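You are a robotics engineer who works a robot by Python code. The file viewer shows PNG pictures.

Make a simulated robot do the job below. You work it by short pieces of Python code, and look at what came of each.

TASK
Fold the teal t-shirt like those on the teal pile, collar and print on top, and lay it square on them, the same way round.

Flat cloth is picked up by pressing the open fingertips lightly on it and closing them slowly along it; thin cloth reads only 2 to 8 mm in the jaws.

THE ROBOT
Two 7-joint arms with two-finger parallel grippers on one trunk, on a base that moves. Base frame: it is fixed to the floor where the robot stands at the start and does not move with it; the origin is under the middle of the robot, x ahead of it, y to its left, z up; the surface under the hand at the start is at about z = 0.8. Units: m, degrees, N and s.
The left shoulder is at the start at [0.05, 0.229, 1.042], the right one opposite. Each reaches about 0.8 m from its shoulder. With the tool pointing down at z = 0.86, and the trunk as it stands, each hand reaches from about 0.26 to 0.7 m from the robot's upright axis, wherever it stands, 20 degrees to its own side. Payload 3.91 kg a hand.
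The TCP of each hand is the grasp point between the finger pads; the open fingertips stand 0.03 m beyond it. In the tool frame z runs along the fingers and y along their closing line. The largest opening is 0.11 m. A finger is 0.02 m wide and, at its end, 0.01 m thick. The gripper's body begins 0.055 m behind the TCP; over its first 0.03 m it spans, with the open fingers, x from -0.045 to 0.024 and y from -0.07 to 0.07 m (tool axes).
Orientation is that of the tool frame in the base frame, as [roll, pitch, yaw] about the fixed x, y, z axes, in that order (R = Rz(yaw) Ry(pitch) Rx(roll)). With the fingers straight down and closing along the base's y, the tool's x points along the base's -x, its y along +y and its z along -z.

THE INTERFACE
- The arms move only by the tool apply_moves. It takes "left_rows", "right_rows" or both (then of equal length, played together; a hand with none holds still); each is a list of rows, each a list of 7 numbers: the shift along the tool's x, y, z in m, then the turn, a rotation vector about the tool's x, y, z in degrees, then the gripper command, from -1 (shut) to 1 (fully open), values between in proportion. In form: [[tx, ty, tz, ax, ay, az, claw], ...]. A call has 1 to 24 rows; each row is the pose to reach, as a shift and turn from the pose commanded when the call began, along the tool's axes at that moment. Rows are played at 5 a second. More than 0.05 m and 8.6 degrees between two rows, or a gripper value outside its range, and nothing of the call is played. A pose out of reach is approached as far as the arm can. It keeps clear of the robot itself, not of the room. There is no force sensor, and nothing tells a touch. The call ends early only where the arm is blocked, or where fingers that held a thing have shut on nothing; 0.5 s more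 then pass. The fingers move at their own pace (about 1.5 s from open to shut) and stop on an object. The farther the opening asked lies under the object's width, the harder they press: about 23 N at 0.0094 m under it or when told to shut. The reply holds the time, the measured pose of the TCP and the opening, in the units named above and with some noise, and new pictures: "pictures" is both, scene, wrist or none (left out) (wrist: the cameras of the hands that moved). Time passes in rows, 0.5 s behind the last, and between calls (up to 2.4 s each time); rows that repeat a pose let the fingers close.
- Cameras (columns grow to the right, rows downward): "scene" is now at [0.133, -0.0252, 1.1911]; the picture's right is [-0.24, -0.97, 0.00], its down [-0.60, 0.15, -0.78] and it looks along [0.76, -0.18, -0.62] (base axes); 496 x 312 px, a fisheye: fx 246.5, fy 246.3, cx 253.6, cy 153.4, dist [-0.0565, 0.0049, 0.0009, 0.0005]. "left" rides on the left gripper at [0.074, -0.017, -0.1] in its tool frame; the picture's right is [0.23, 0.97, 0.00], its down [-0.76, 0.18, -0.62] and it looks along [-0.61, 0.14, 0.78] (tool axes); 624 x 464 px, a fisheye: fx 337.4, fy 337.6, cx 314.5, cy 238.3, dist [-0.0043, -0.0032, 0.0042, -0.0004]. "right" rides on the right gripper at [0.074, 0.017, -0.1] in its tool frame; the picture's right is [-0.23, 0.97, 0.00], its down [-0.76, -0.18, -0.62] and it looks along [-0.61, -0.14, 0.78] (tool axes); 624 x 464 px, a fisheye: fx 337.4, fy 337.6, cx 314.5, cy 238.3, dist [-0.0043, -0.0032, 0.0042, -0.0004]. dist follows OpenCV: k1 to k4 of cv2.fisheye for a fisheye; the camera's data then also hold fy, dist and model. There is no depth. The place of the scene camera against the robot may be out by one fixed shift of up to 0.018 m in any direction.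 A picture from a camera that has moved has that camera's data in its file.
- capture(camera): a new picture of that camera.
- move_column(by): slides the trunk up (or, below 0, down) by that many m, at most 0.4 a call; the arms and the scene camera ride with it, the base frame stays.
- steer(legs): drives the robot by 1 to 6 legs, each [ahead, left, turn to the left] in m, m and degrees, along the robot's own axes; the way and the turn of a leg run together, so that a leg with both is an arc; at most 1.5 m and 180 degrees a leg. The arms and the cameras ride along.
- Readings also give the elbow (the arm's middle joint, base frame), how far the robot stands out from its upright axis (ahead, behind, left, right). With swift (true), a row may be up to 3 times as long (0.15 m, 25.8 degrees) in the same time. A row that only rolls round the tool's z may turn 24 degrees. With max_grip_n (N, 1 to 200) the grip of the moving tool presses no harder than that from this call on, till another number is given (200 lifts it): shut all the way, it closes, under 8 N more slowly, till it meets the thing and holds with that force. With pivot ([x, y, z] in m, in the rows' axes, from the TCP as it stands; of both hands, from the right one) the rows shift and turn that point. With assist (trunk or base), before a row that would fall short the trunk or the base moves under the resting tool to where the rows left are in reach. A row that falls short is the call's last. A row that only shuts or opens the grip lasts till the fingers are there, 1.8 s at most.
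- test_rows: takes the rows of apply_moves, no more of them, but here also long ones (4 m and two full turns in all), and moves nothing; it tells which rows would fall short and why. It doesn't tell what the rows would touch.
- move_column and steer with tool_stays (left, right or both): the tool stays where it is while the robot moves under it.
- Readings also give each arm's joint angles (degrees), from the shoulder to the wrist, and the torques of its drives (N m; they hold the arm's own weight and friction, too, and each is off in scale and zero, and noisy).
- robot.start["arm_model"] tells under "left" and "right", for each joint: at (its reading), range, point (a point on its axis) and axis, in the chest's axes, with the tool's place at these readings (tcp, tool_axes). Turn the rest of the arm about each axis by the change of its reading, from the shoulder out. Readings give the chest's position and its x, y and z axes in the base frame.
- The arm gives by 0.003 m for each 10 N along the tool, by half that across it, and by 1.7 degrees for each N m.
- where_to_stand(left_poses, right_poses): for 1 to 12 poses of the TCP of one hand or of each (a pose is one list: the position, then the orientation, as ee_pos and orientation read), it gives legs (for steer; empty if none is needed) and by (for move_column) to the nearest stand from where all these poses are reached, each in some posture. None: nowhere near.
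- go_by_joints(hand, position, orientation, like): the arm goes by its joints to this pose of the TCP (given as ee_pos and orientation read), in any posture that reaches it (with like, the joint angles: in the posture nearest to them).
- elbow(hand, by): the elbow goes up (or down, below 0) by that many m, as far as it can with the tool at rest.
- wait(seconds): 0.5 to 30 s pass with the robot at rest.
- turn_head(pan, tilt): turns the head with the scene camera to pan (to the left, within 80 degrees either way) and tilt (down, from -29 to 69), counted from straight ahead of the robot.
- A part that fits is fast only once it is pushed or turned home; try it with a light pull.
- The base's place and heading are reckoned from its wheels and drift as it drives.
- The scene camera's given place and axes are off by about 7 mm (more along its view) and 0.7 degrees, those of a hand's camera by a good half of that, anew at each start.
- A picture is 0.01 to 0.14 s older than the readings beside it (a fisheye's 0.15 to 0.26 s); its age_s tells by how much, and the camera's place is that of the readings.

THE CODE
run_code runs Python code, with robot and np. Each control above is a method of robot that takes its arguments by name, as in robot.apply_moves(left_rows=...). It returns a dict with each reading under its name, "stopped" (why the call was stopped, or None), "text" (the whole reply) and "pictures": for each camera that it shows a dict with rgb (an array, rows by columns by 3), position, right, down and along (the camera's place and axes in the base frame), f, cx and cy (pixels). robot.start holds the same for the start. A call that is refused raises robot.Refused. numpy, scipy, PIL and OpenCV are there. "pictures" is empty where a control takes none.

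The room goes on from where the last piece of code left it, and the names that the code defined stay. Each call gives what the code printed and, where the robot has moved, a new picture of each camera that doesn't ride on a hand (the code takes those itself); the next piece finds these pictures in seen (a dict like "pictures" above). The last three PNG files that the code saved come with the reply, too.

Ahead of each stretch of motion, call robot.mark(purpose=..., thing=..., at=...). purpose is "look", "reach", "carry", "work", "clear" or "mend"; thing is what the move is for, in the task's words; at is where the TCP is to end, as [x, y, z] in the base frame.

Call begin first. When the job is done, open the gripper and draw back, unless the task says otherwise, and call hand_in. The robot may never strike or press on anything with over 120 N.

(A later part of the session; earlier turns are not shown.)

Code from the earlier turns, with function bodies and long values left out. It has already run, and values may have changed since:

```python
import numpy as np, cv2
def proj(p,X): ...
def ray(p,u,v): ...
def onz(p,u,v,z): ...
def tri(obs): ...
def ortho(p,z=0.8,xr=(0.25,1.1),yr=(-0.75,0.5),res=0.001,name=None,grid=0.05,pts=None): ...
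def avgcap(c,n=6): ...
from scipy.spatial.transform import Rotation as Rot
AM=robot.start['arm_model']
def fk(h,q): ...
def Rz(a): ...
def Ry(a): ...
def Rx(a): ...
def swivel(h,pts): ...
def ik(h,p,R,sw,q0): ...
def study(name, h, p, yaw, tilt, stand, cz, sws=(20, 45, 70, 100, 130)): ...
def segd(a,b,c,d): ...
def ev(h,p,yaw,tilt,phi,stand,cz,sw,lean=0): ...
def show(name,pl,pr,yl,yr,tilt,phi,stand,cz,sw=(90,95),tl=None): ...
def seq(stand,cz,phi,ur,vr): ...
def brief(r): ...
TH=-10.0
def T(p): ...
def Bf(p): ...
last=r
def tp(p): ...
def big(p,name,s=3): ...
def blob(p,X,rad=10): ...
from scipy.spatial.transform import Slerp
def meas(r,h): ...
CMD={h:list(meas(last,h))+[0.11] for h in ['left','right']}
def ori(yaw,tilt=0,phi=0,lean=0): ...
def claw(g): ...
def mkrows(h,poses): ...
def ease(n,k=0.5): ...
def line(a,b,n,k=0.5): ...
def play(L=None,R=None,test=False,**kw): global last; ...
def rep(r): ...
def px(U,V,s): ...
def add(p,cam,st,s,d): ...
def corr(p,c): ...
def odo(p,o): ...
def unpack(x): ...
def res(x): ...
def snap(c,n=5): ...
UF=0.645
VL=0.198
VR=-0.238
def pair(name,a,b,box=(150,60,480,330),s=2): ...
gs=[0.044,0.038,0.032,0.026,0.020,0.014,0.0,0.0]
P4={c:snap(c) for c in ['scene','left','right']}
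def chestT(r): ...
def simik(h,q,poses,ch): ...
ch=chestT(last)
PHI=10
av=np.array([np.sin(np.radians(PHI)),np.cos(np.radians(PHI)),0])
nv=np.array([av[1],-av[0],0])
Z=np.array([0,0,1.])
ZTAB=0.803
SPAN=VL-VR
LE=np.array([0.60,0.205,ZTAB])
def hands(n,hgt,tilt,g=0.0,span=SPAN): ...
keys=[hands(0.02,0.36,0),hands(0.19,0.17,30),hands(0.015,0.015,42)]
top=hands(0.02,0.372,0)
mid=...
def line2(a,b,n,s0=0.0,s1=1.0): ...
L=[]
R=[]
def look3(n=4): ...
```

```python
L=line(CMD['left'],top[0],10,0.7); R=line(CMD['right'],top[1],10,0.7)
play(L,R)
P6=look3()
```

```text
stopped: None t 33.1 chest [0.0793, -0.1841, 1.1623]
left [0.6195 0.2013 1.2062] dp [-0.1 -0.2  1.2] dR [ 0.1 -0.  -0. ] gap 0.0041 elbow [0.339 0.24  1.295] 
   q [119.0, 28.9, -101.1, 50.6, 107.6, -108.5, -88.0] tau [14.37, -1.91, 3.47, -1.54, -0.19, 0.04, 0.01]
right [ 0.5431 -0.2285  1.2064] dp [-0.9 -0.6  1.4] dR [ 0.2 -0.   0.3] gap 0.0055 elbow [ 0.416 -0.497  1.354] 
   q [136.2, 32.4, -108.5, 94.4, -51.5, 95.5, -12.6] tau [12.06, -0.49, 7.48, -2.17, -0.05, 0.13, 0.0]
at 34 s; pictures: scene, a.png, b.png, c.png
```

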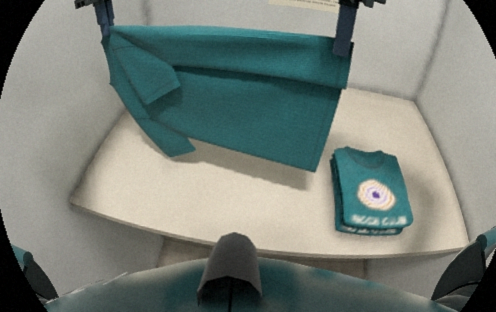

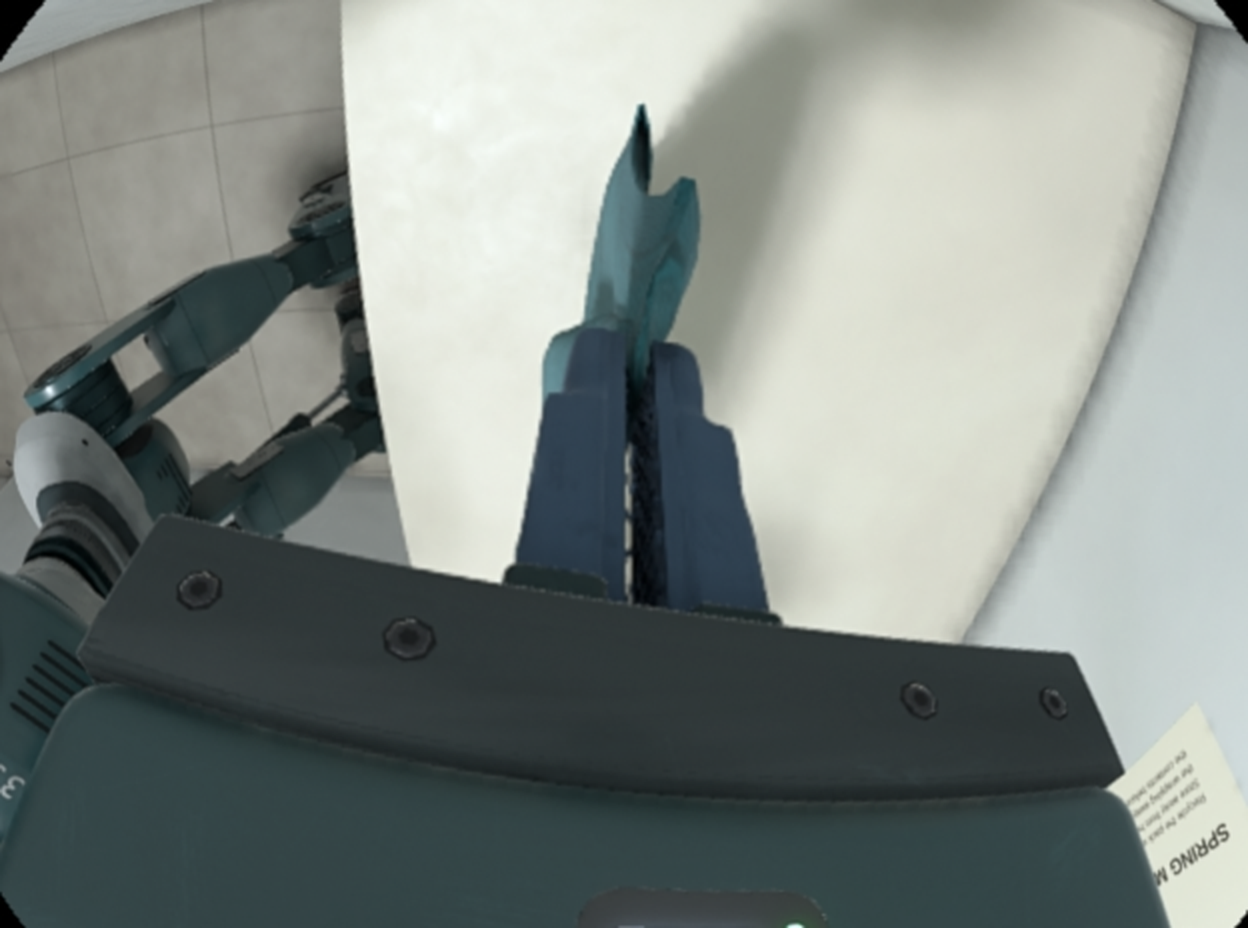

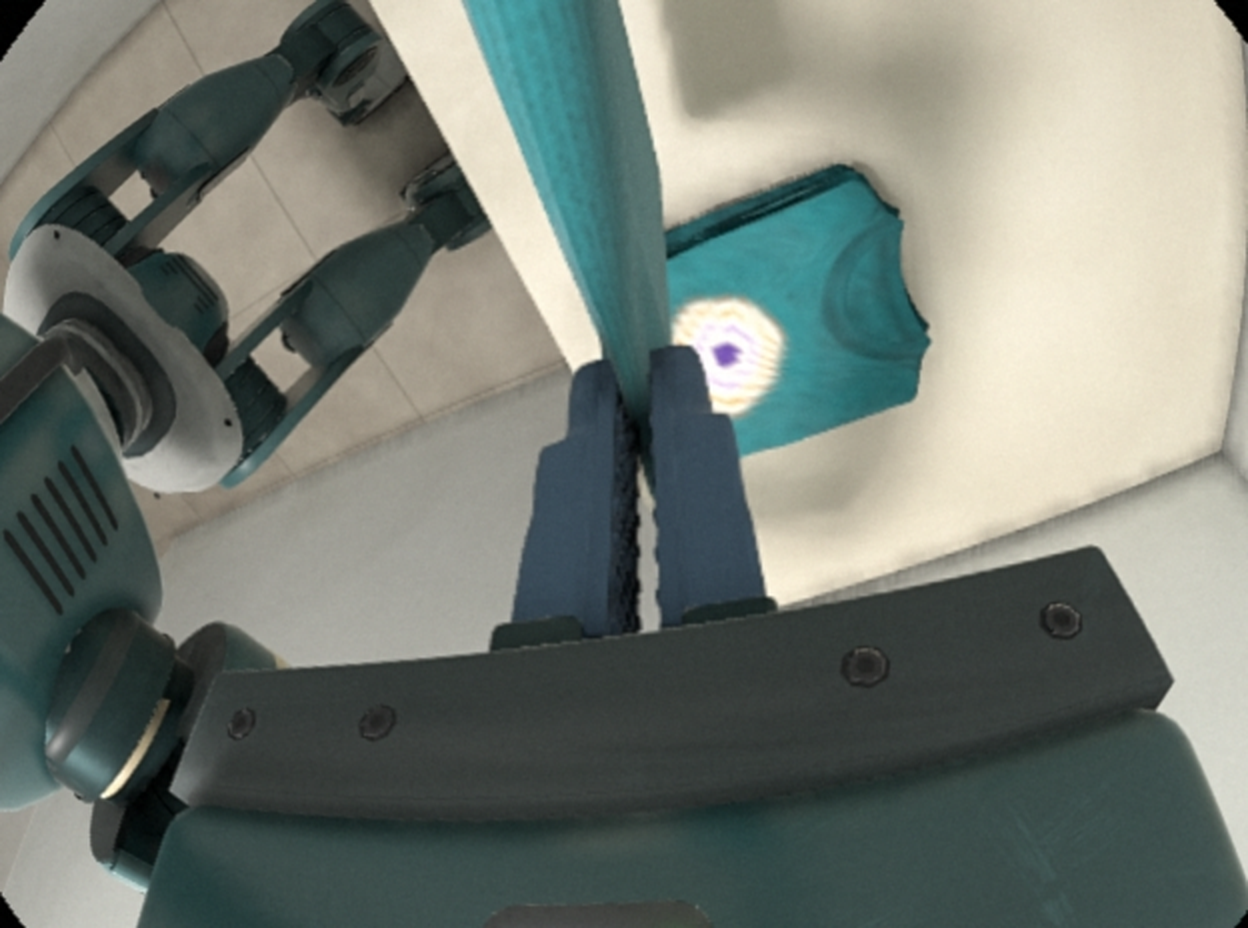

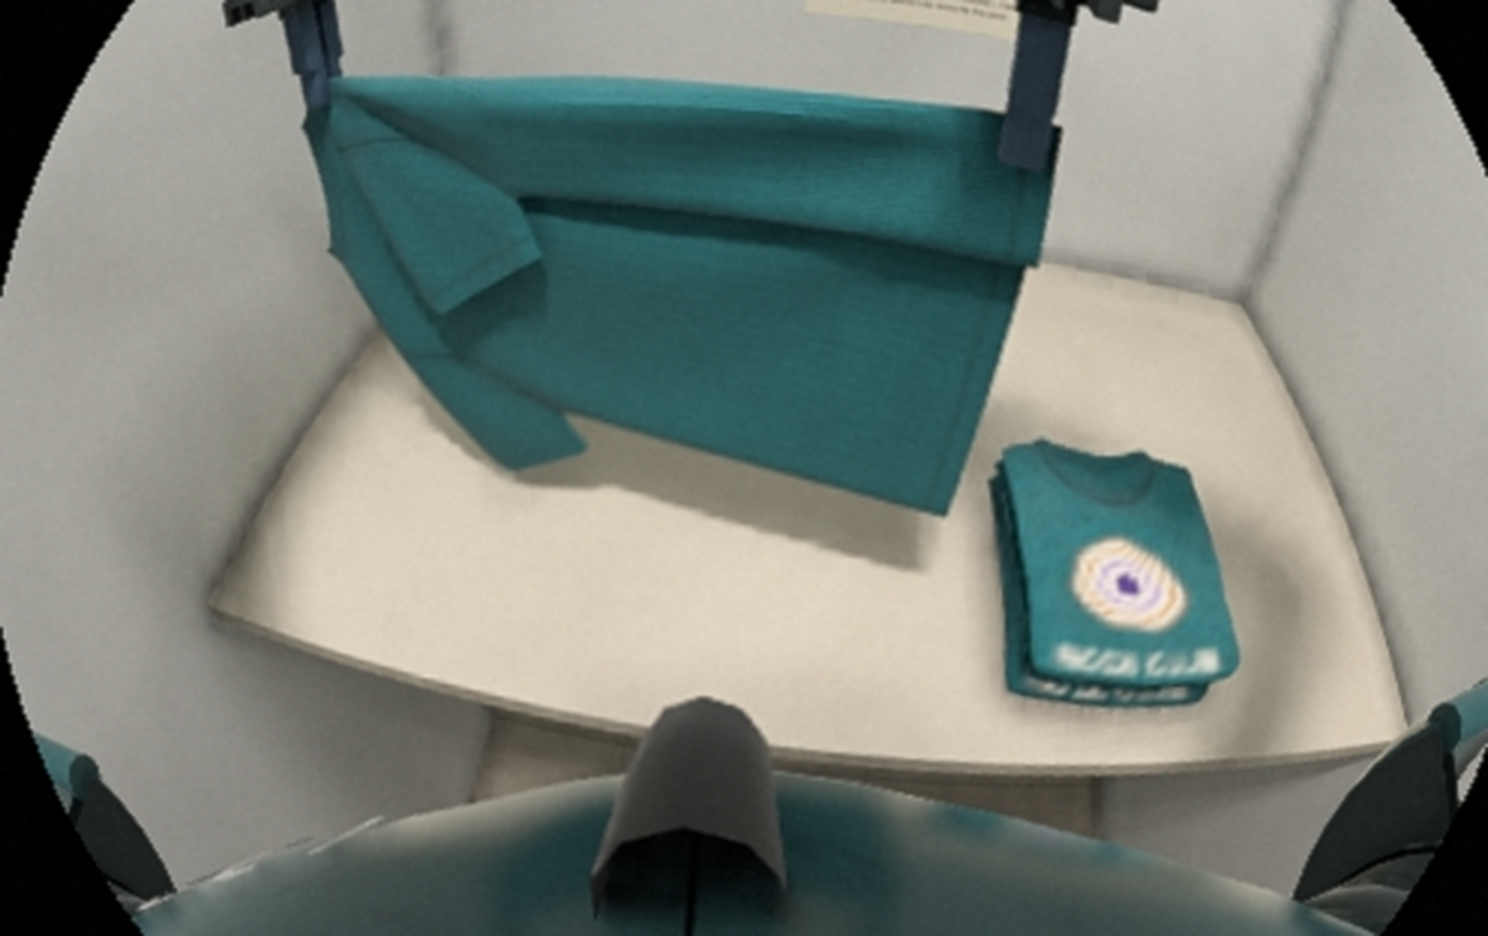

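```python
def onplane(p,u,v,n0):
    d=ray(p,u,v); t=(n0-(p['position']-LE)@nv)/(d@nv); X=p['position']+t*d; return loc(X)
def loc(X): d=np.array(X)-LE; return np.array([d@nv,d@av,d[2]])
for k,q in dict(fo=(515,472),fi=(587,451),uf=(567,413),hf=(946,516),hn=(1038,267),so=(441,315),cf=(331,250),cn=(305,123)).items():
    print(k,onplane(P6['scene'],*px(*q,3),0.02).round(3))
N=16; L=[];R=[]
for s in ease(N,0.6):
    a,b=hands(0.02+0.175*(1-(1-s)**1.15),0.372-0.202*s,25*s); L.append(a); R.append(b)
play(L,R,test=True)
play(L,R)
P7=look3()
```

```text
fo [ 0.02  -0.095  0.032]
fi [ 0.02  -0.179  0.087]
uf [ 0.02  -0.168  0.125]
hf [ 0.02  -0.449  0.118]
hn [ 0.02  -0.459  0.317]
so [ 0.02  -0.069  0.198]
cf [0.02  0.04  0.246]
cn [0.02  0.025 0.36 ]
every row is in reach
stopped: None t 38.0 chest [0.0792, -0.184, 1.1624]
left [0.7801 0.1726 1.0012] dp [ 0.5 -0.8  1. ] dR [ 0.2 -0.  -0.1] gap 0.0041 elbow [0.4   0.197 1.177] 
   q [93.2, 18.5, -97.1, 34.8, 98.6, -64.0, -94.6] tau [16.71, -0.12, 3.37, -0.76, -0.09, 0.54, -0.05]
right [ 0.7034 -0.2554  1.0009] dp [-0.4  0.6  0.7] dR [ 0.4 -0.1 -0.2] gap 0.0055 elbow [ 0.473 -0.482  1.273] 
   q [116.1, 30.8, -125.3, 93.3, -94.0, 63.0, -7.4] tau [14.91, -0.99, 8.23, -1.37, -0.37, -0.05, -0.03]
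at 39 s; pictures: scene, a.png, b.png, c.png
```

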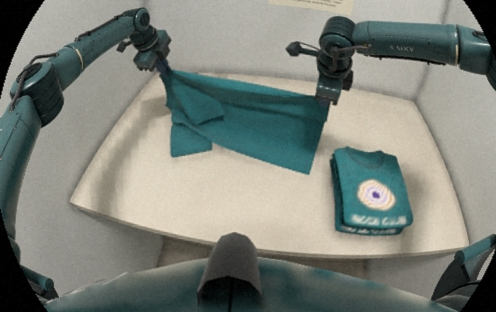

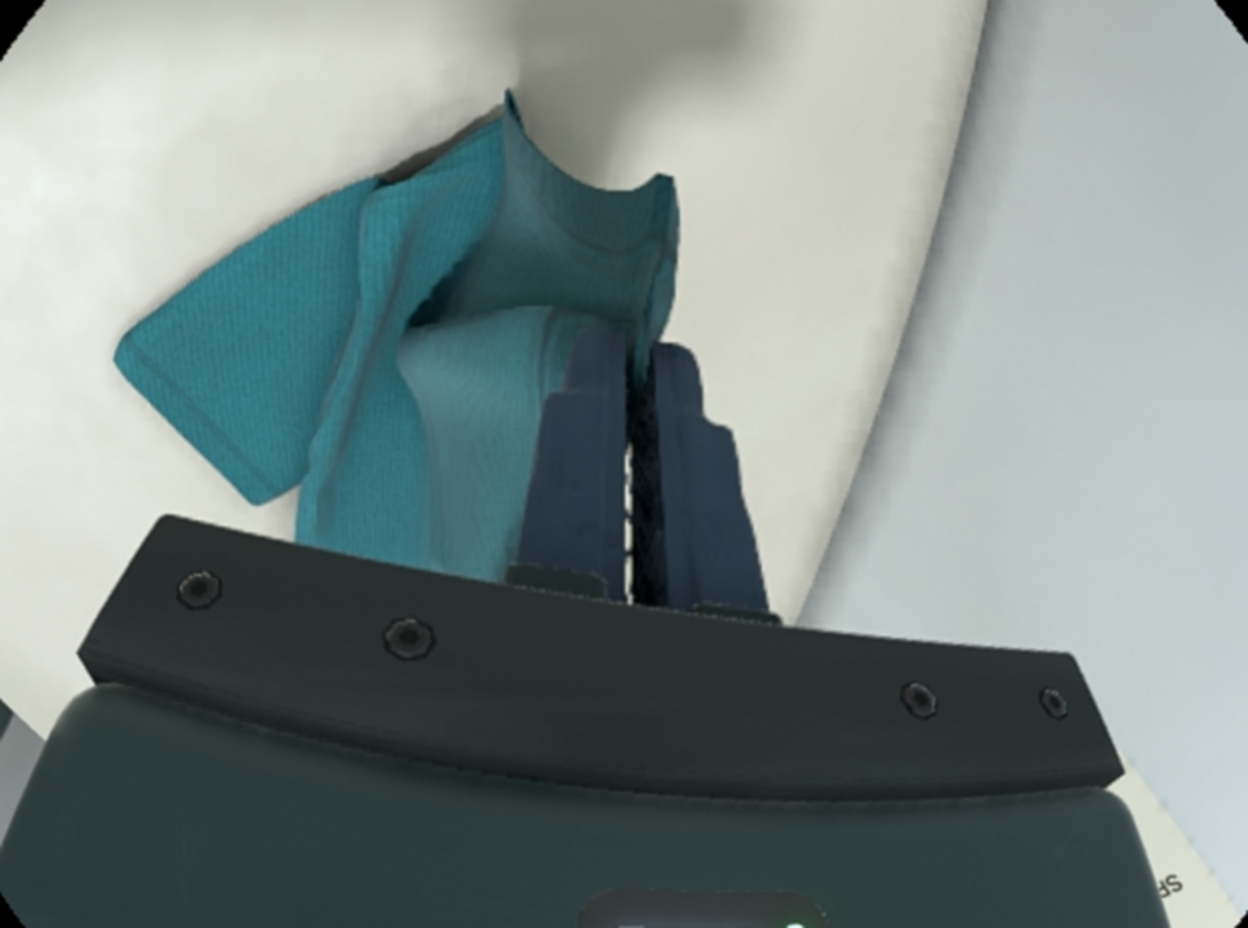

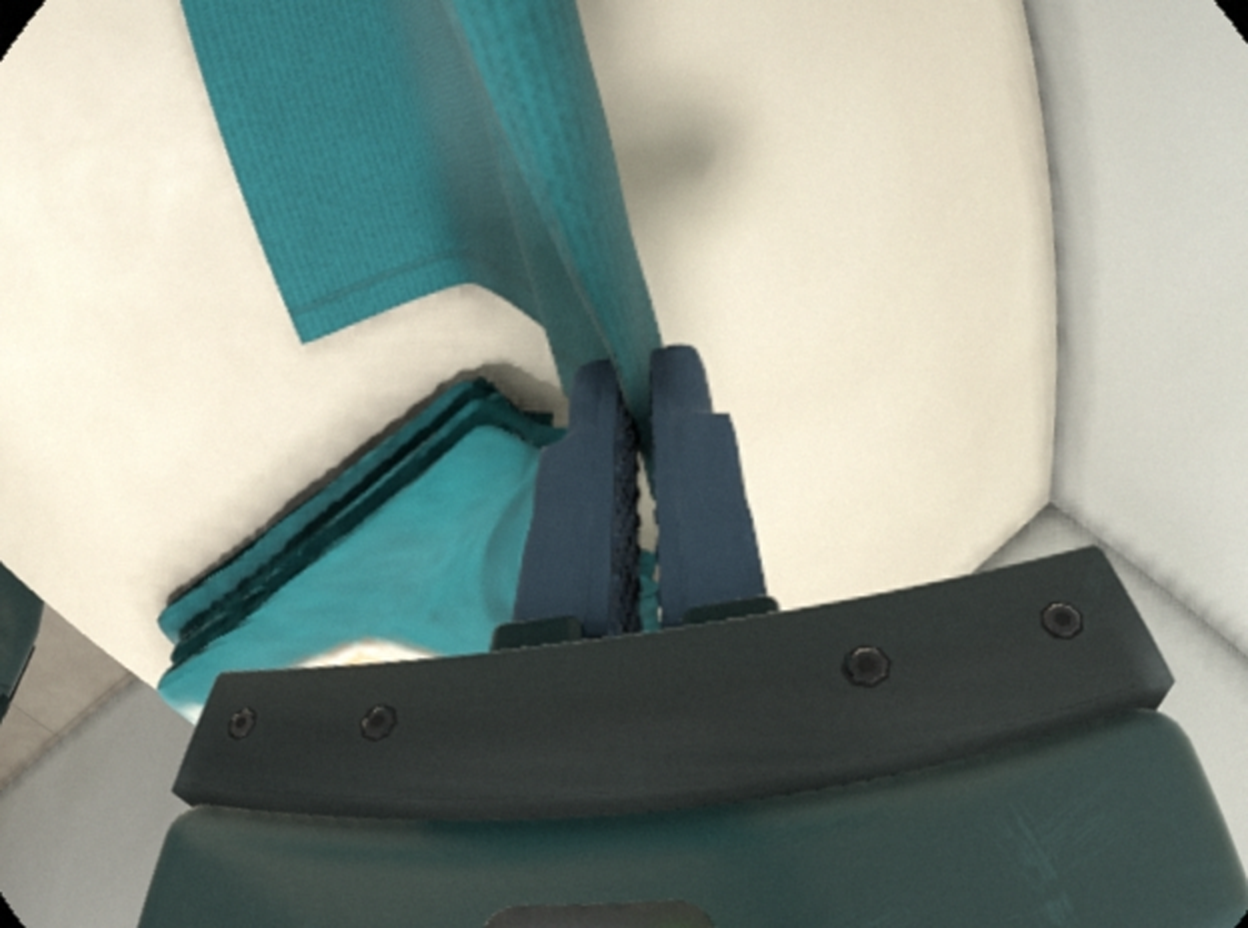

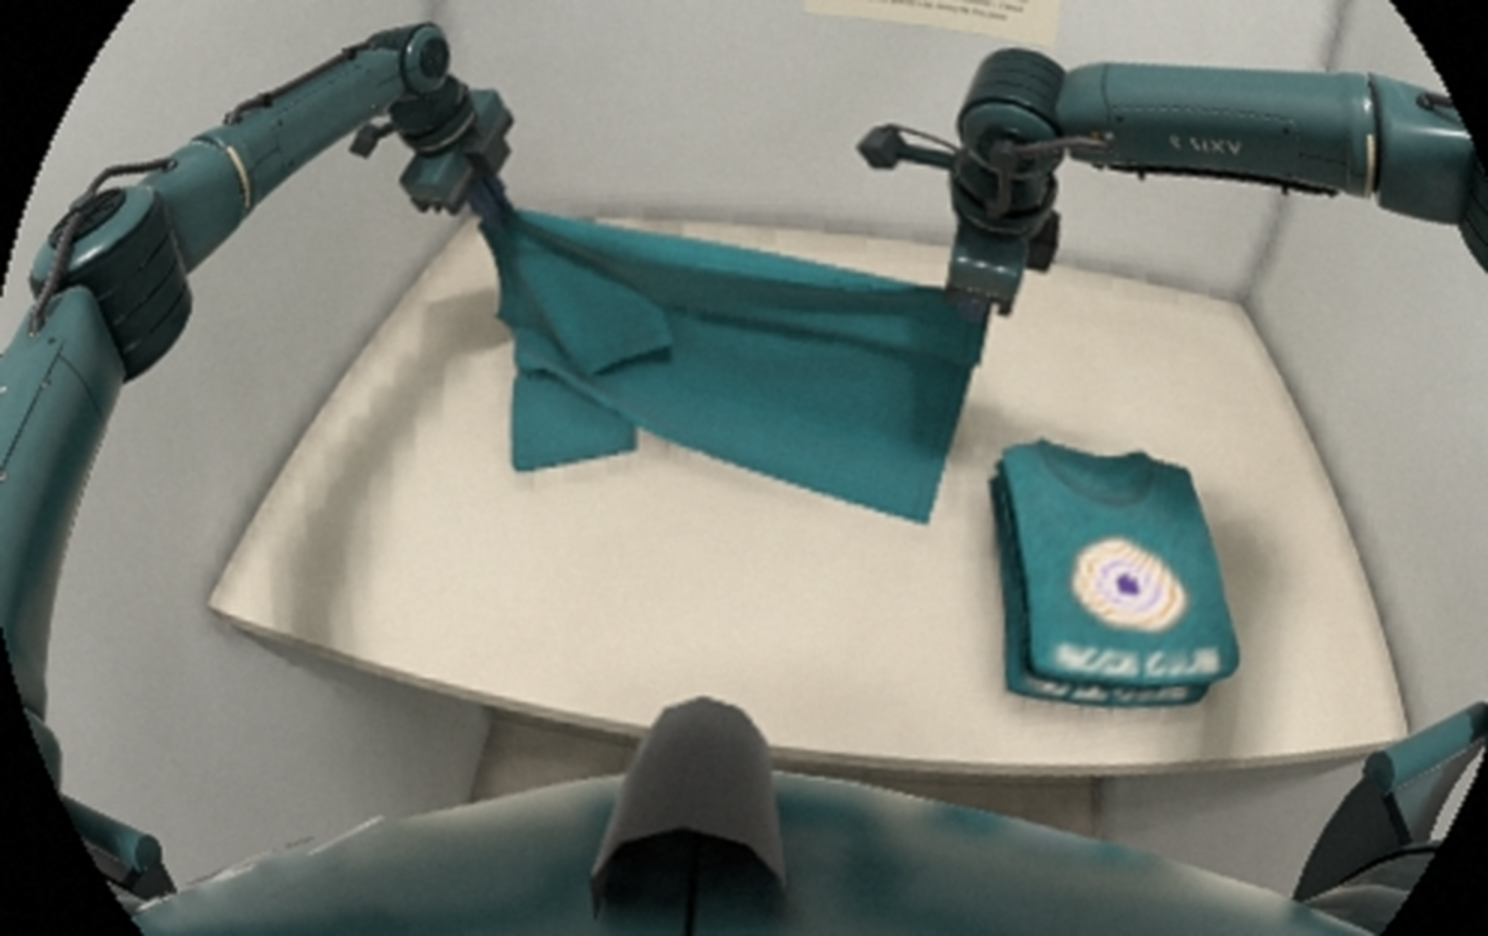

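```python
def lp(p):
    q=dict(p); A=np.array([nv,av,Z])
    q['position']=A@(p['position']-LE*[1,1,0])
    for k in ['right','down','along']: q[k]=A@p[k]
    return q
def lortho(Q,z=0.806,names=('a.png','b.png','c.png')):
    for c,n in zip(['left','right','scene'],names):
        ortho(lp(Q[c]),z=z,xr=(-0.1,0.35),yr=(-0.56,0.12),res=0.0006,grid=0.02,name=n)
lortho(P7)
```

```text
at 39 s; pictures: a.png, b.png, c.png
```

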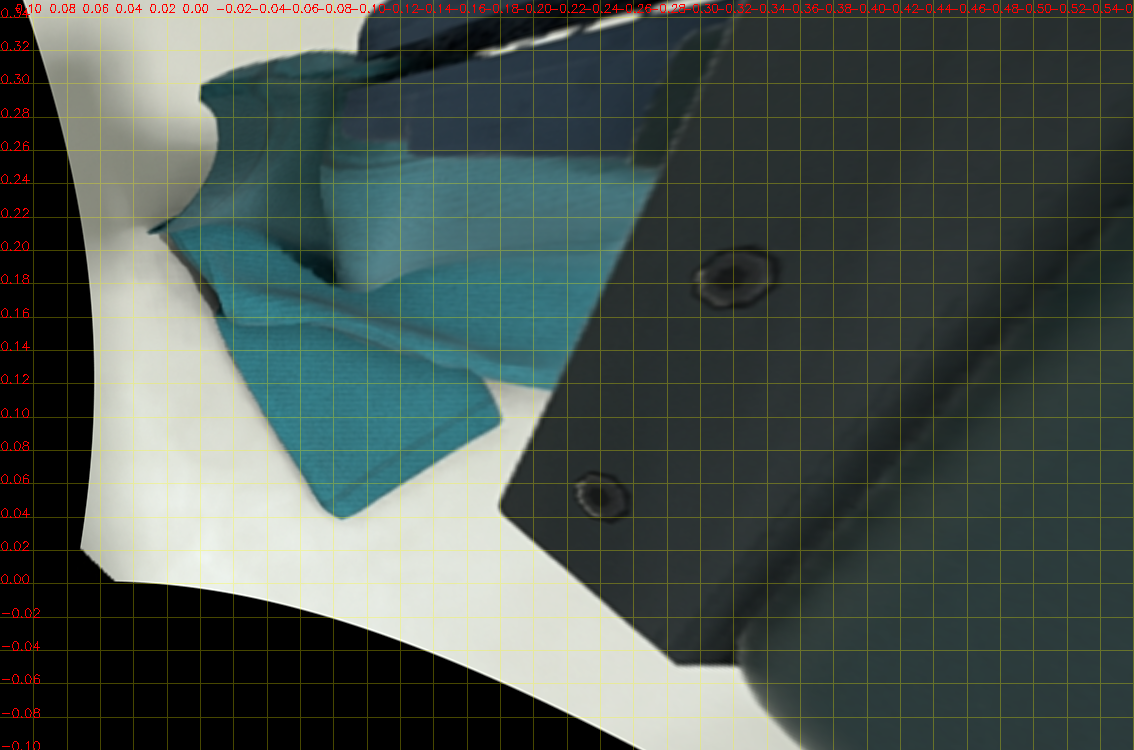

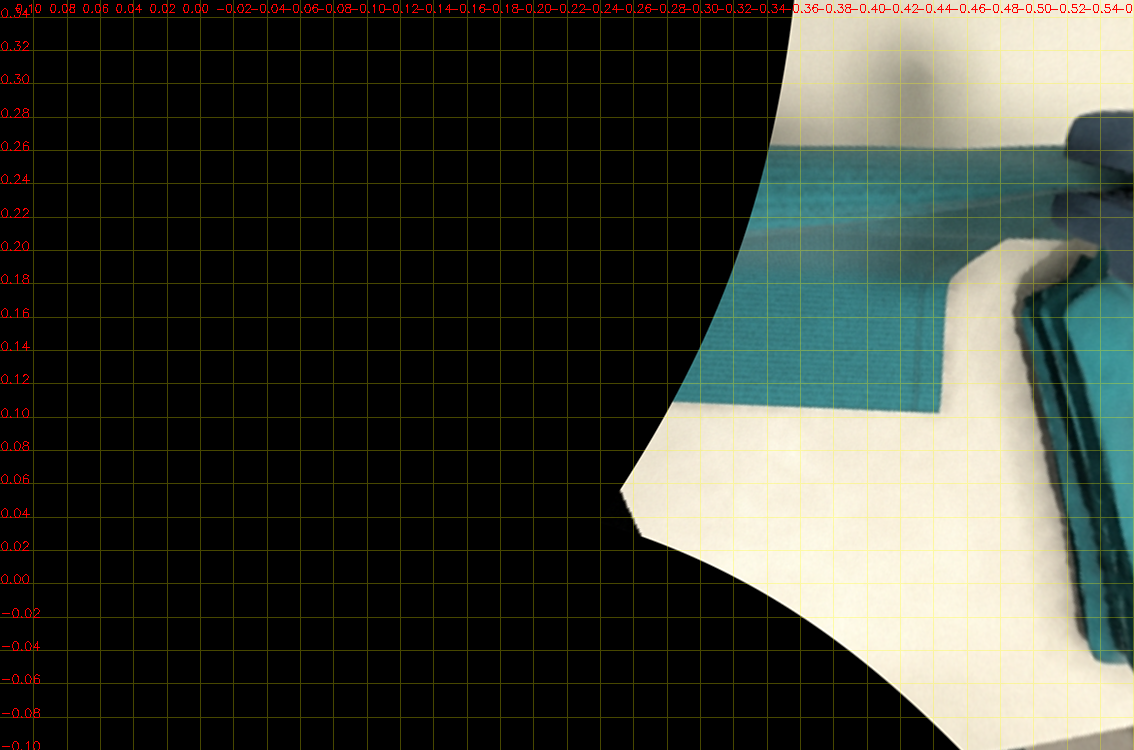

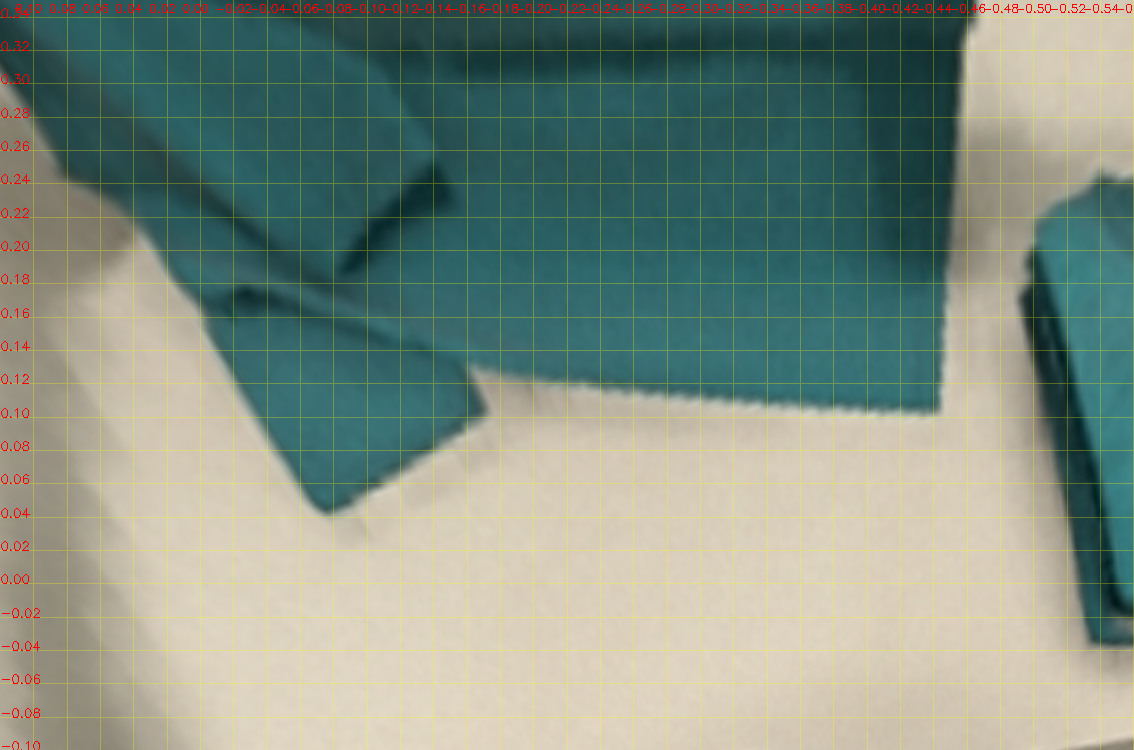

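```python
L=[];R=[]
for s in ease(7,0.7):
    a,b=hands(0.195+0.045*s,0.170+0.008*s,25+15*s); L.append(a); R.append(b)
play(L,R,test=True)
play(L,R)
P8=look3()
lortho(P8,names=('d.png','e.png','f.png'))
big(P8['left'],'a.png',2)
```

```text
every row is in reach
stopped: None t 40.6 chest [0.0792, -0.1839, 1.1625]
left [0.8178 0.1667 1.0049] dp [0.4 0.1 0.9] dR [ 0. -0. -0.] gap 0.0041 elbow [0.398 0.203 1.166] 
   q [91.3, 19.7, -97.9, 37.0, 99.4, -46.5, -94.3] tau [16.5, 0.27, 2.92, -0.6, -0.21, 0.78, 0.04]
right [ 0.7413 -0.2625  1.0049] dp [-0.3  0.2  0.9] dR [ 0.3 -0.1  0.1] gap 0.0055 elbow [ 0.479 -0.485  1.255] 
   q [112.1, 31.7, -123.4, 94.1, -115.2, 62.8, 2.2] tau [14.73, 0.26, 8.53, -1.05, -0.59, 0.07, -0.03]
at 42 s; pictures: scene, e.png, f.png, a.png
```

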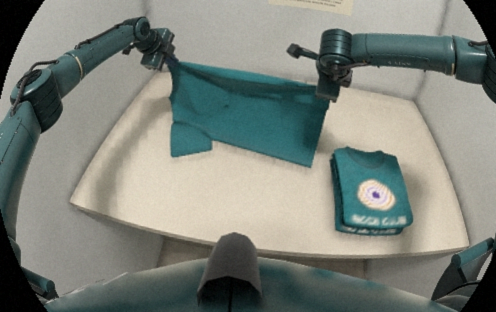

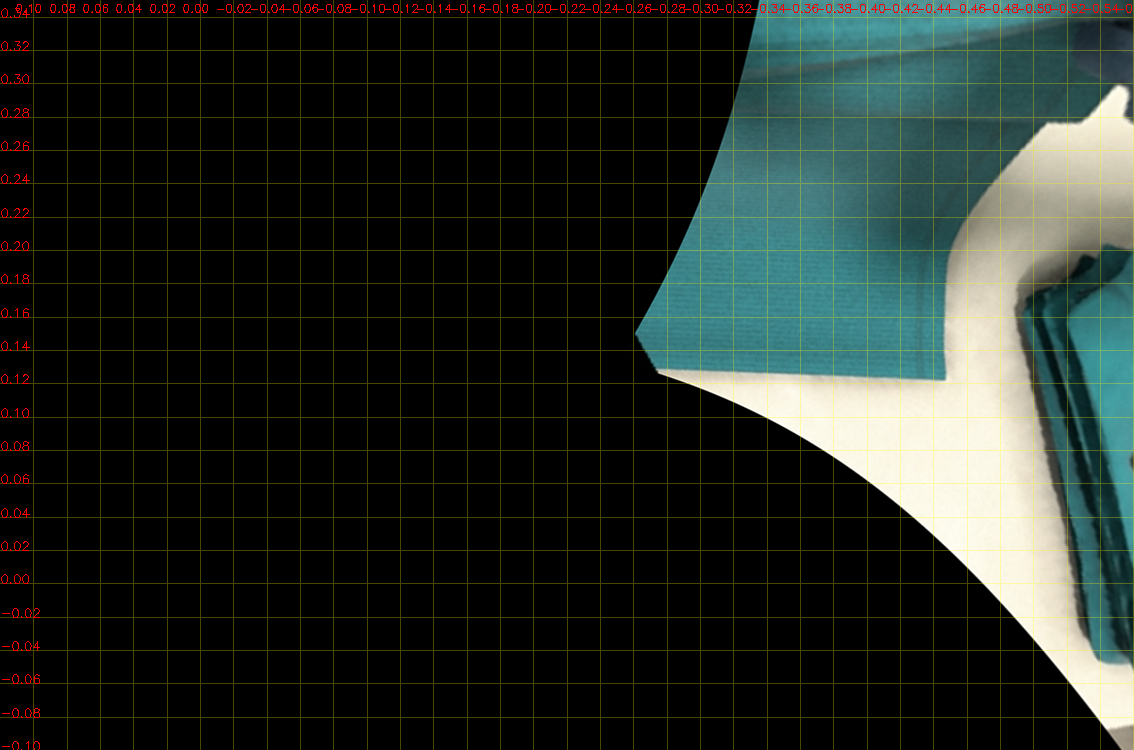

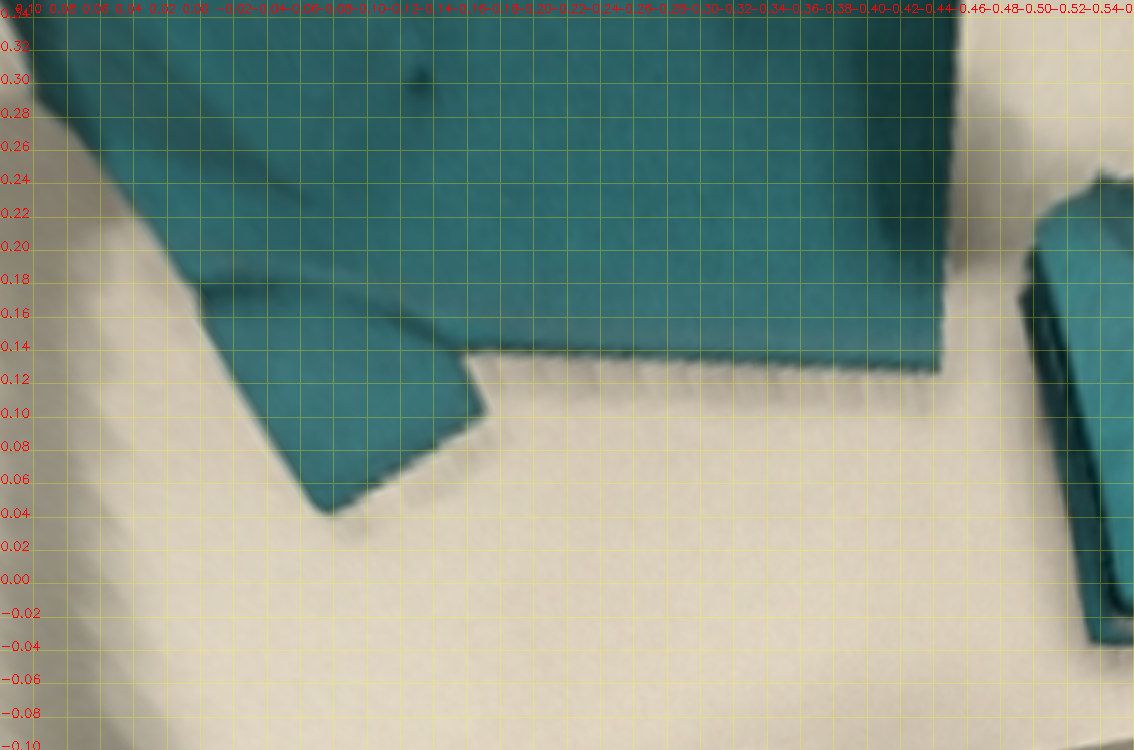

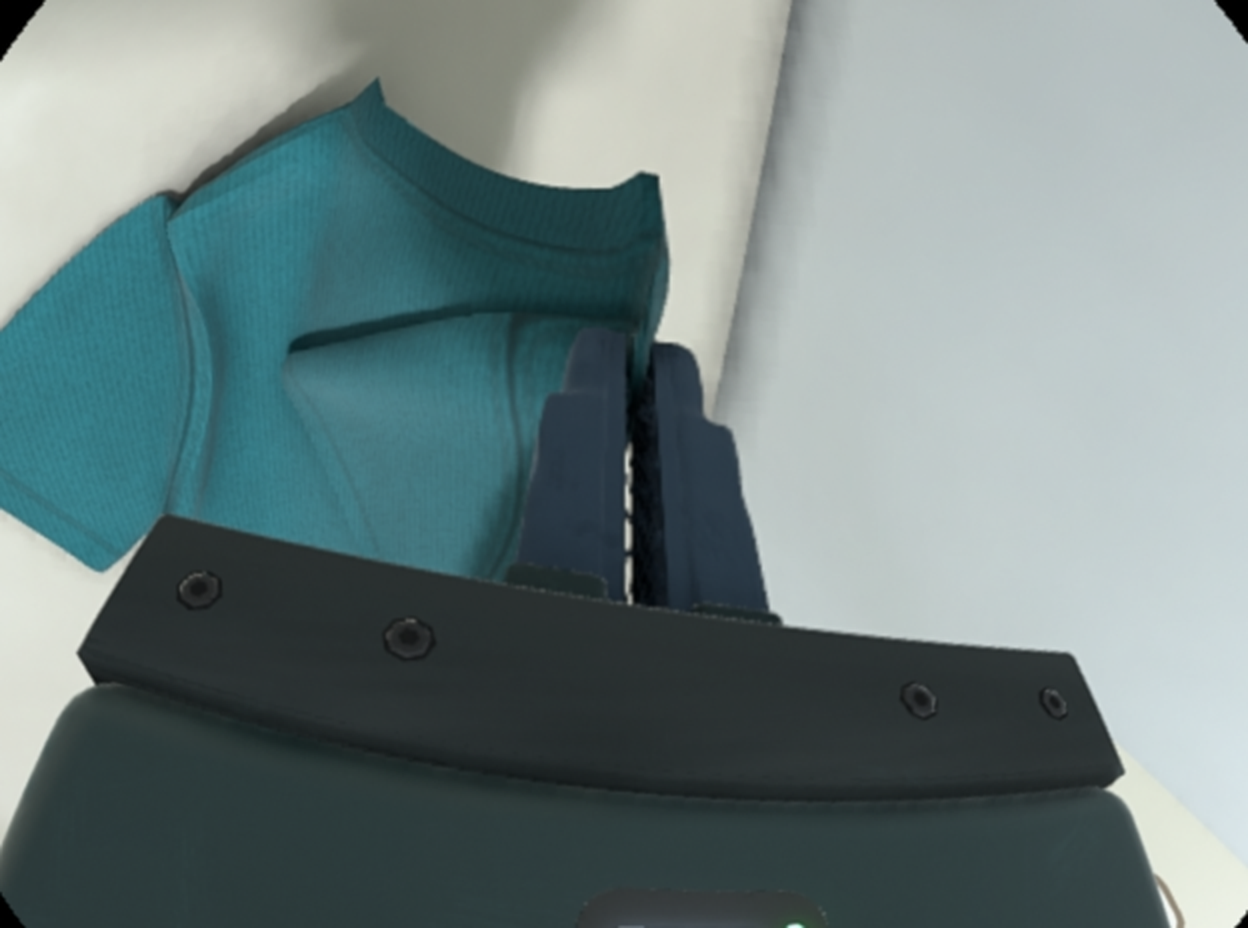

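```python
r=robot.elbow(hand='left',by=-0.075); last=r; rep(r)
def hands2(nl,nr,hgt,tilt,g=0.0,span=SPAN):
    dphi=np.degrees(np.arctan2(nl-nr,span)); Rm=ori(-90,tilt,PHI+dphi)
    tl=LE+nl*nv+hgt*Z; tr=LE+nr*nv-np.sqrt(span**2-(nl-nr)**2)*av+hgt*Z
    return (tl-0.03*Rm[:,2],Rm,g),(tr-0.03*Rm[:,2],Rm,g)
from scipy.interpolate import PchipInterpolator as PC
# tip path: n of the left hand, n of the right hand, height, tilt
W_=np.array([[0.240,0.240,0.178,40],[0.195,0.187,0.158,40],[0.150,0.138,0.120,41],[0.100,0.087,0.072,42],[0.065,0.052,0.038,43],[0.046,0.033,0.020,43]])
d_=np.r_[0,np.cumsum(np.linalg.norm(np.diff(W_[:,[0,2]],axis=0),axis=1))]; f_=PC(d_/d_[-1],W_)
FL_=[];FR_=[]
for s in ease(20,0.6):
    a,b=hands2(*f_(s)); FL_.append(a); FR_.append(b)
play(FL_,FR_,test=True)
for h,ps in [('left',FL_),('right',FR_)]:
    for q,E,sw,e in simik(h,last[h+'_joint angles'],ps,chestT(last))[3::4]: print(h,q.round(0),E.round(3),round(sw),round(e,4))
```

```text
stopped: None t 43.6 chest [0.0791, -0.184, 1.1629]
left [0.8177 0.1665 1.0052] dp [ 0.3 -0.1  1.2] dR [ 0.1 -0.2  0.1] gap 0.0041 elbow [0.402 0.175 1.094] 
   q [73.9, 12.6, -35.5, 37.4, 45.7, -64.2, -100.8] tau [17.09, 0.25, 1.75, 5.17, 0.06, 0.84, -0.01]
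right [ 0.7412 -0.2626  1.0054] dp [-0.5  0.1  1.4] dR [ 0.3 -0.1  0.1] gap 0.0055 elbow [ 0.479 -0.485  1.255] 
   q [112.1, 31.7, -123.4, 94.1, -115.2, 62.9, 2.2] tau [15.1, -1.0, 8.59, -1.3, -0.55, 0.04, -0.05]
every row is in reach
left [ 66.  19. -35.  54.  46. -69. -96.] [0.375 0.206 1.056] 39 0.0
left [ 55.  27. -33.  70.  47. -69. -92.] [0.331 0.237 1.013] 42 0.0
left [ 43.  33. -31.  82.  47. -65. -90.] [0.28 0.26 0.98] 46 0.0
left [ 32.  38. -29.  90.  46. -59. -89.] [0.232 0.274 0.961] 50 0.0
left [ 26.  41. -28.  93.  46. -55. -88.] [0.204 0.281 0.955] 52 0.0001
right [ 112.   32. -124.  103. -119.   67.   11.] [ 0.477 -0.487  1.256] 118 0.0
right [ 110.   31. -126.  112. -126.   71.   24.] [ 0.483 -0.481  1.245] 119 0.0
right [ 104.   27. -128.  118. -134.   77.   36.] [ 0.495 -0.461  1.22 ] 119 0.0
right [  97.   23. -131.  121. -140.   83.   46.] [ 0.505 -0.436  1.188] 118 0.0
right [  93.   19. -132.  122. -143.   86.   51.] [ 0.508 -0.419  1.164] 116 0.0
at 44 s; pictures: scene
```

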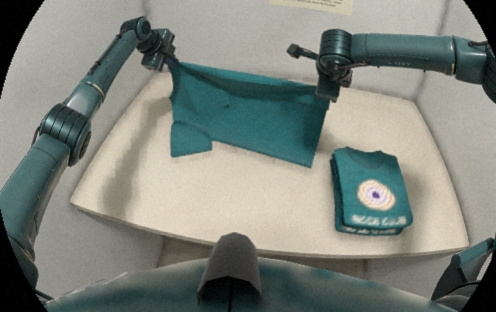

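```python
robot.mark(purpose='work',thing='teal t-shirt, lay the front over the folded sides',at=list(Bf(FL_[-1][0])))
play(FL_[:14],FR_[:14])
P9=look3()
```

```text
stopped: None t 47.2 chest [0.0792, -0.1842, 1.1621]
left [0.6708 0.193  0.8902] dp [ 0.5 -0.2  1.3] dR [ 0.1  0.3 -0.1] gap 0.0041 elbow [0.257 0.266 0.967] 
   q [37.3, 35.5, -29.5, 86.3, 46.4, -62.9, -89.8] tau [12.31, 3.77, 4.25, 4.84, -0.05, 0.68, 0.0]
right [ 0.5815 -0.2331  0.8892] dp [-0.2  0.6  0.3] dR [ 0.2 -0.2  0. ] gap 0.0055 elbow [ 0.5   -0.451  1.201] 
   q [100.3, 25.2, -128.7, 120.3, -137.5, 80.5, 41.5] tau [13.07, 0.93, 6.97, 1.01, -0.43, 0.66, -0.07]
at 48 s; pictures: scene, a.png, b.png, c.png
```

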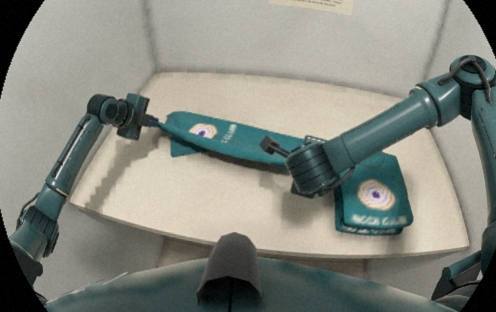

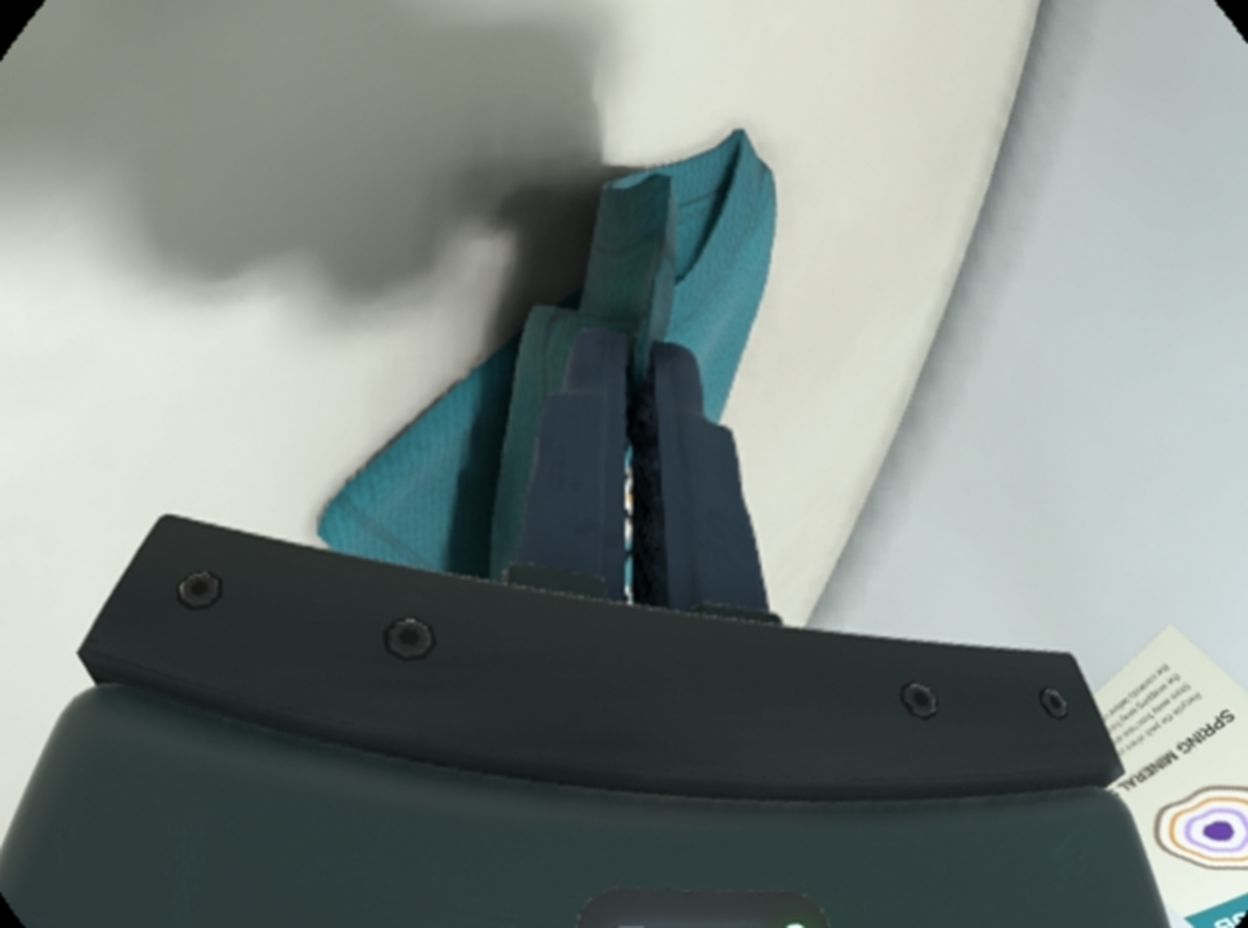

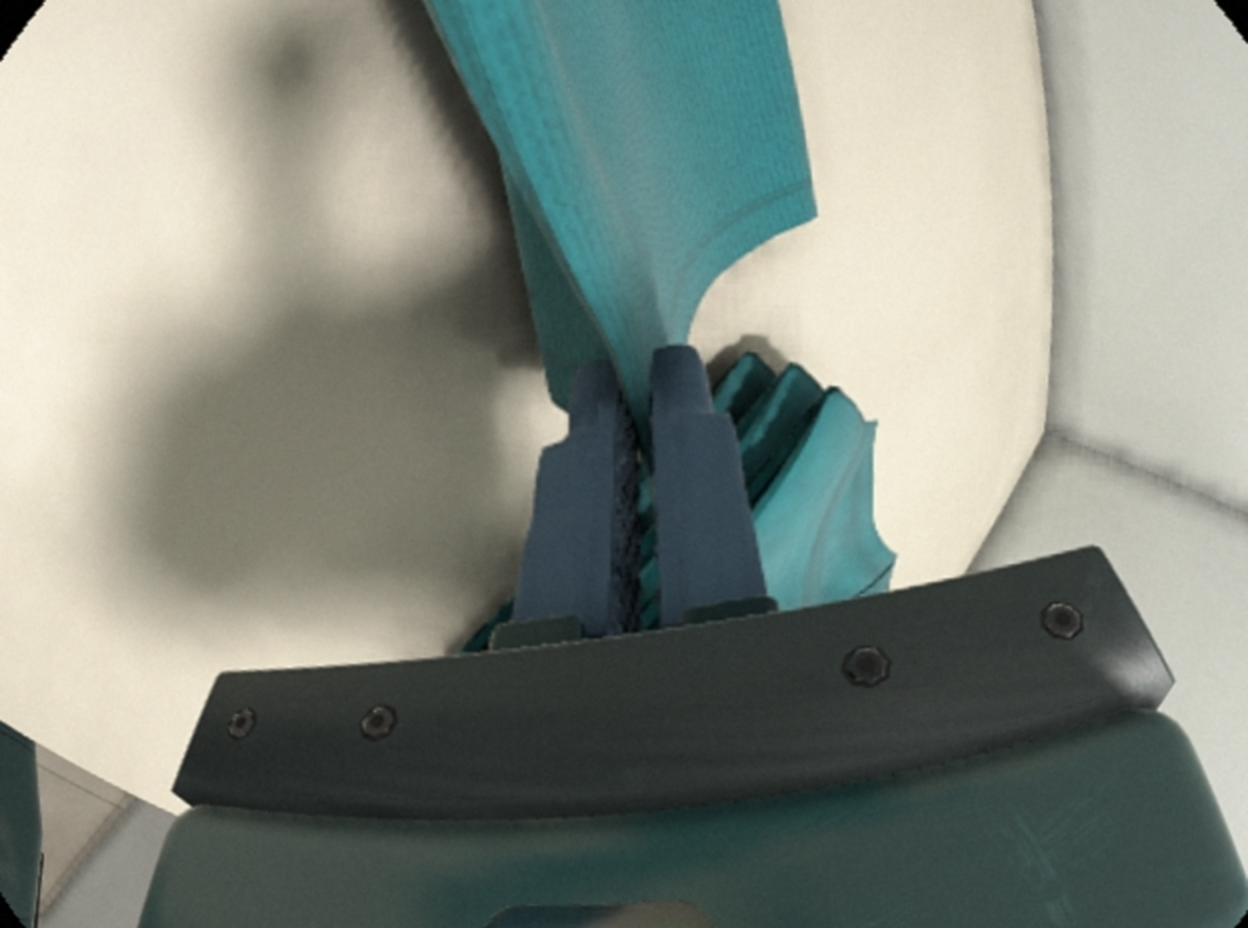

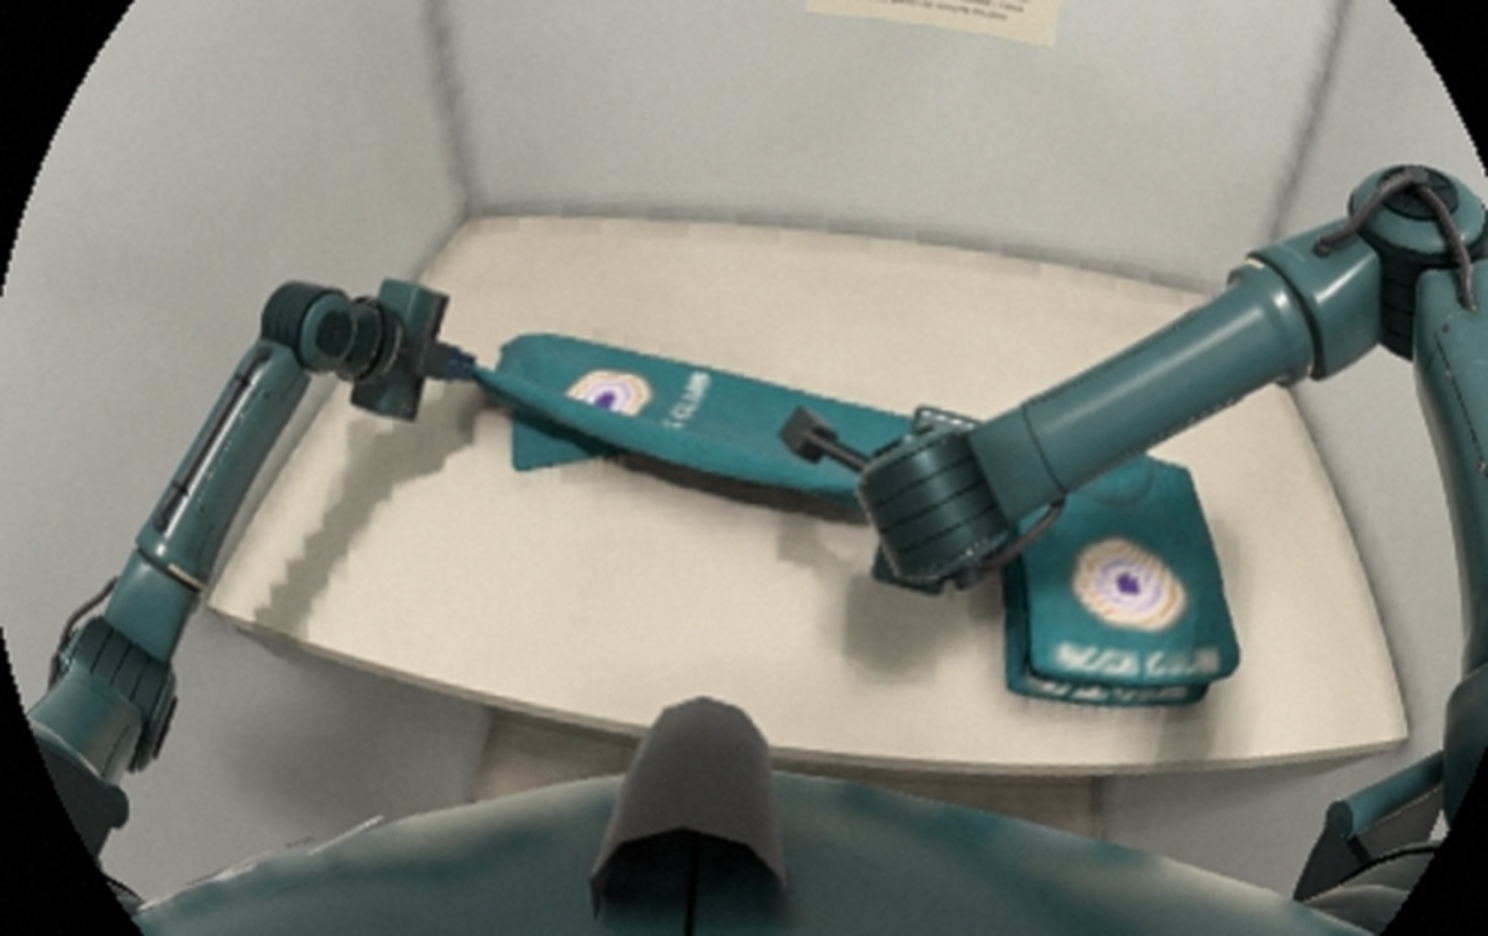

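```python
print('far fold hem',loc(onz(P9['right'],*px(817,215,2),0.815)).round(3),'shoulder',loc(onz(P9['left'],*px(774,185,2),0.817)).round(3))
play(FL_[14:],FR_[14:])
P10=look3()
lortho(P10,z=0.815,names=('d.png','e.png','f.png'))
big(P10['left'],'a.png',2);big(P10['right'],'b.png',2)
```

```text
far fold hem [ 0.218 -0.452  0.012] shoulder [0.206 0.02  0.014]
stopped: None t 49.3 chest [0.079, -0.184, 1.157]
left [0.6257 0.2011 0.8457] dp [ 0.4 -0.1  0.8] dR [0.3 0.1 0. ] gap 0.004 elbow [0.205 0.281 0.949] 
   q [26.5, 40.8, -27.7, 93.6, 45.7, -56.7, -88.1] tau [10.41, 4.45, 4.56, 4.13, -0.2, 0.69, -0.01]
right [ 0.5367 -0.2255  0.8461] dp [-0.1  0.2  1.2] dR [0.3 0.  0. ] gap 0.0055 elbow [ 0.508 -0.421  1.163] 
   q [93.7, 19.8, -131.2, 122.5, -142.7, 86.3, 51.2] tau [11.95, 0.08, 6.67, 1.45, -0.34, 0.78, -0.05]
at 50 s; pictures: scene, f.png, a.png, b.png
```

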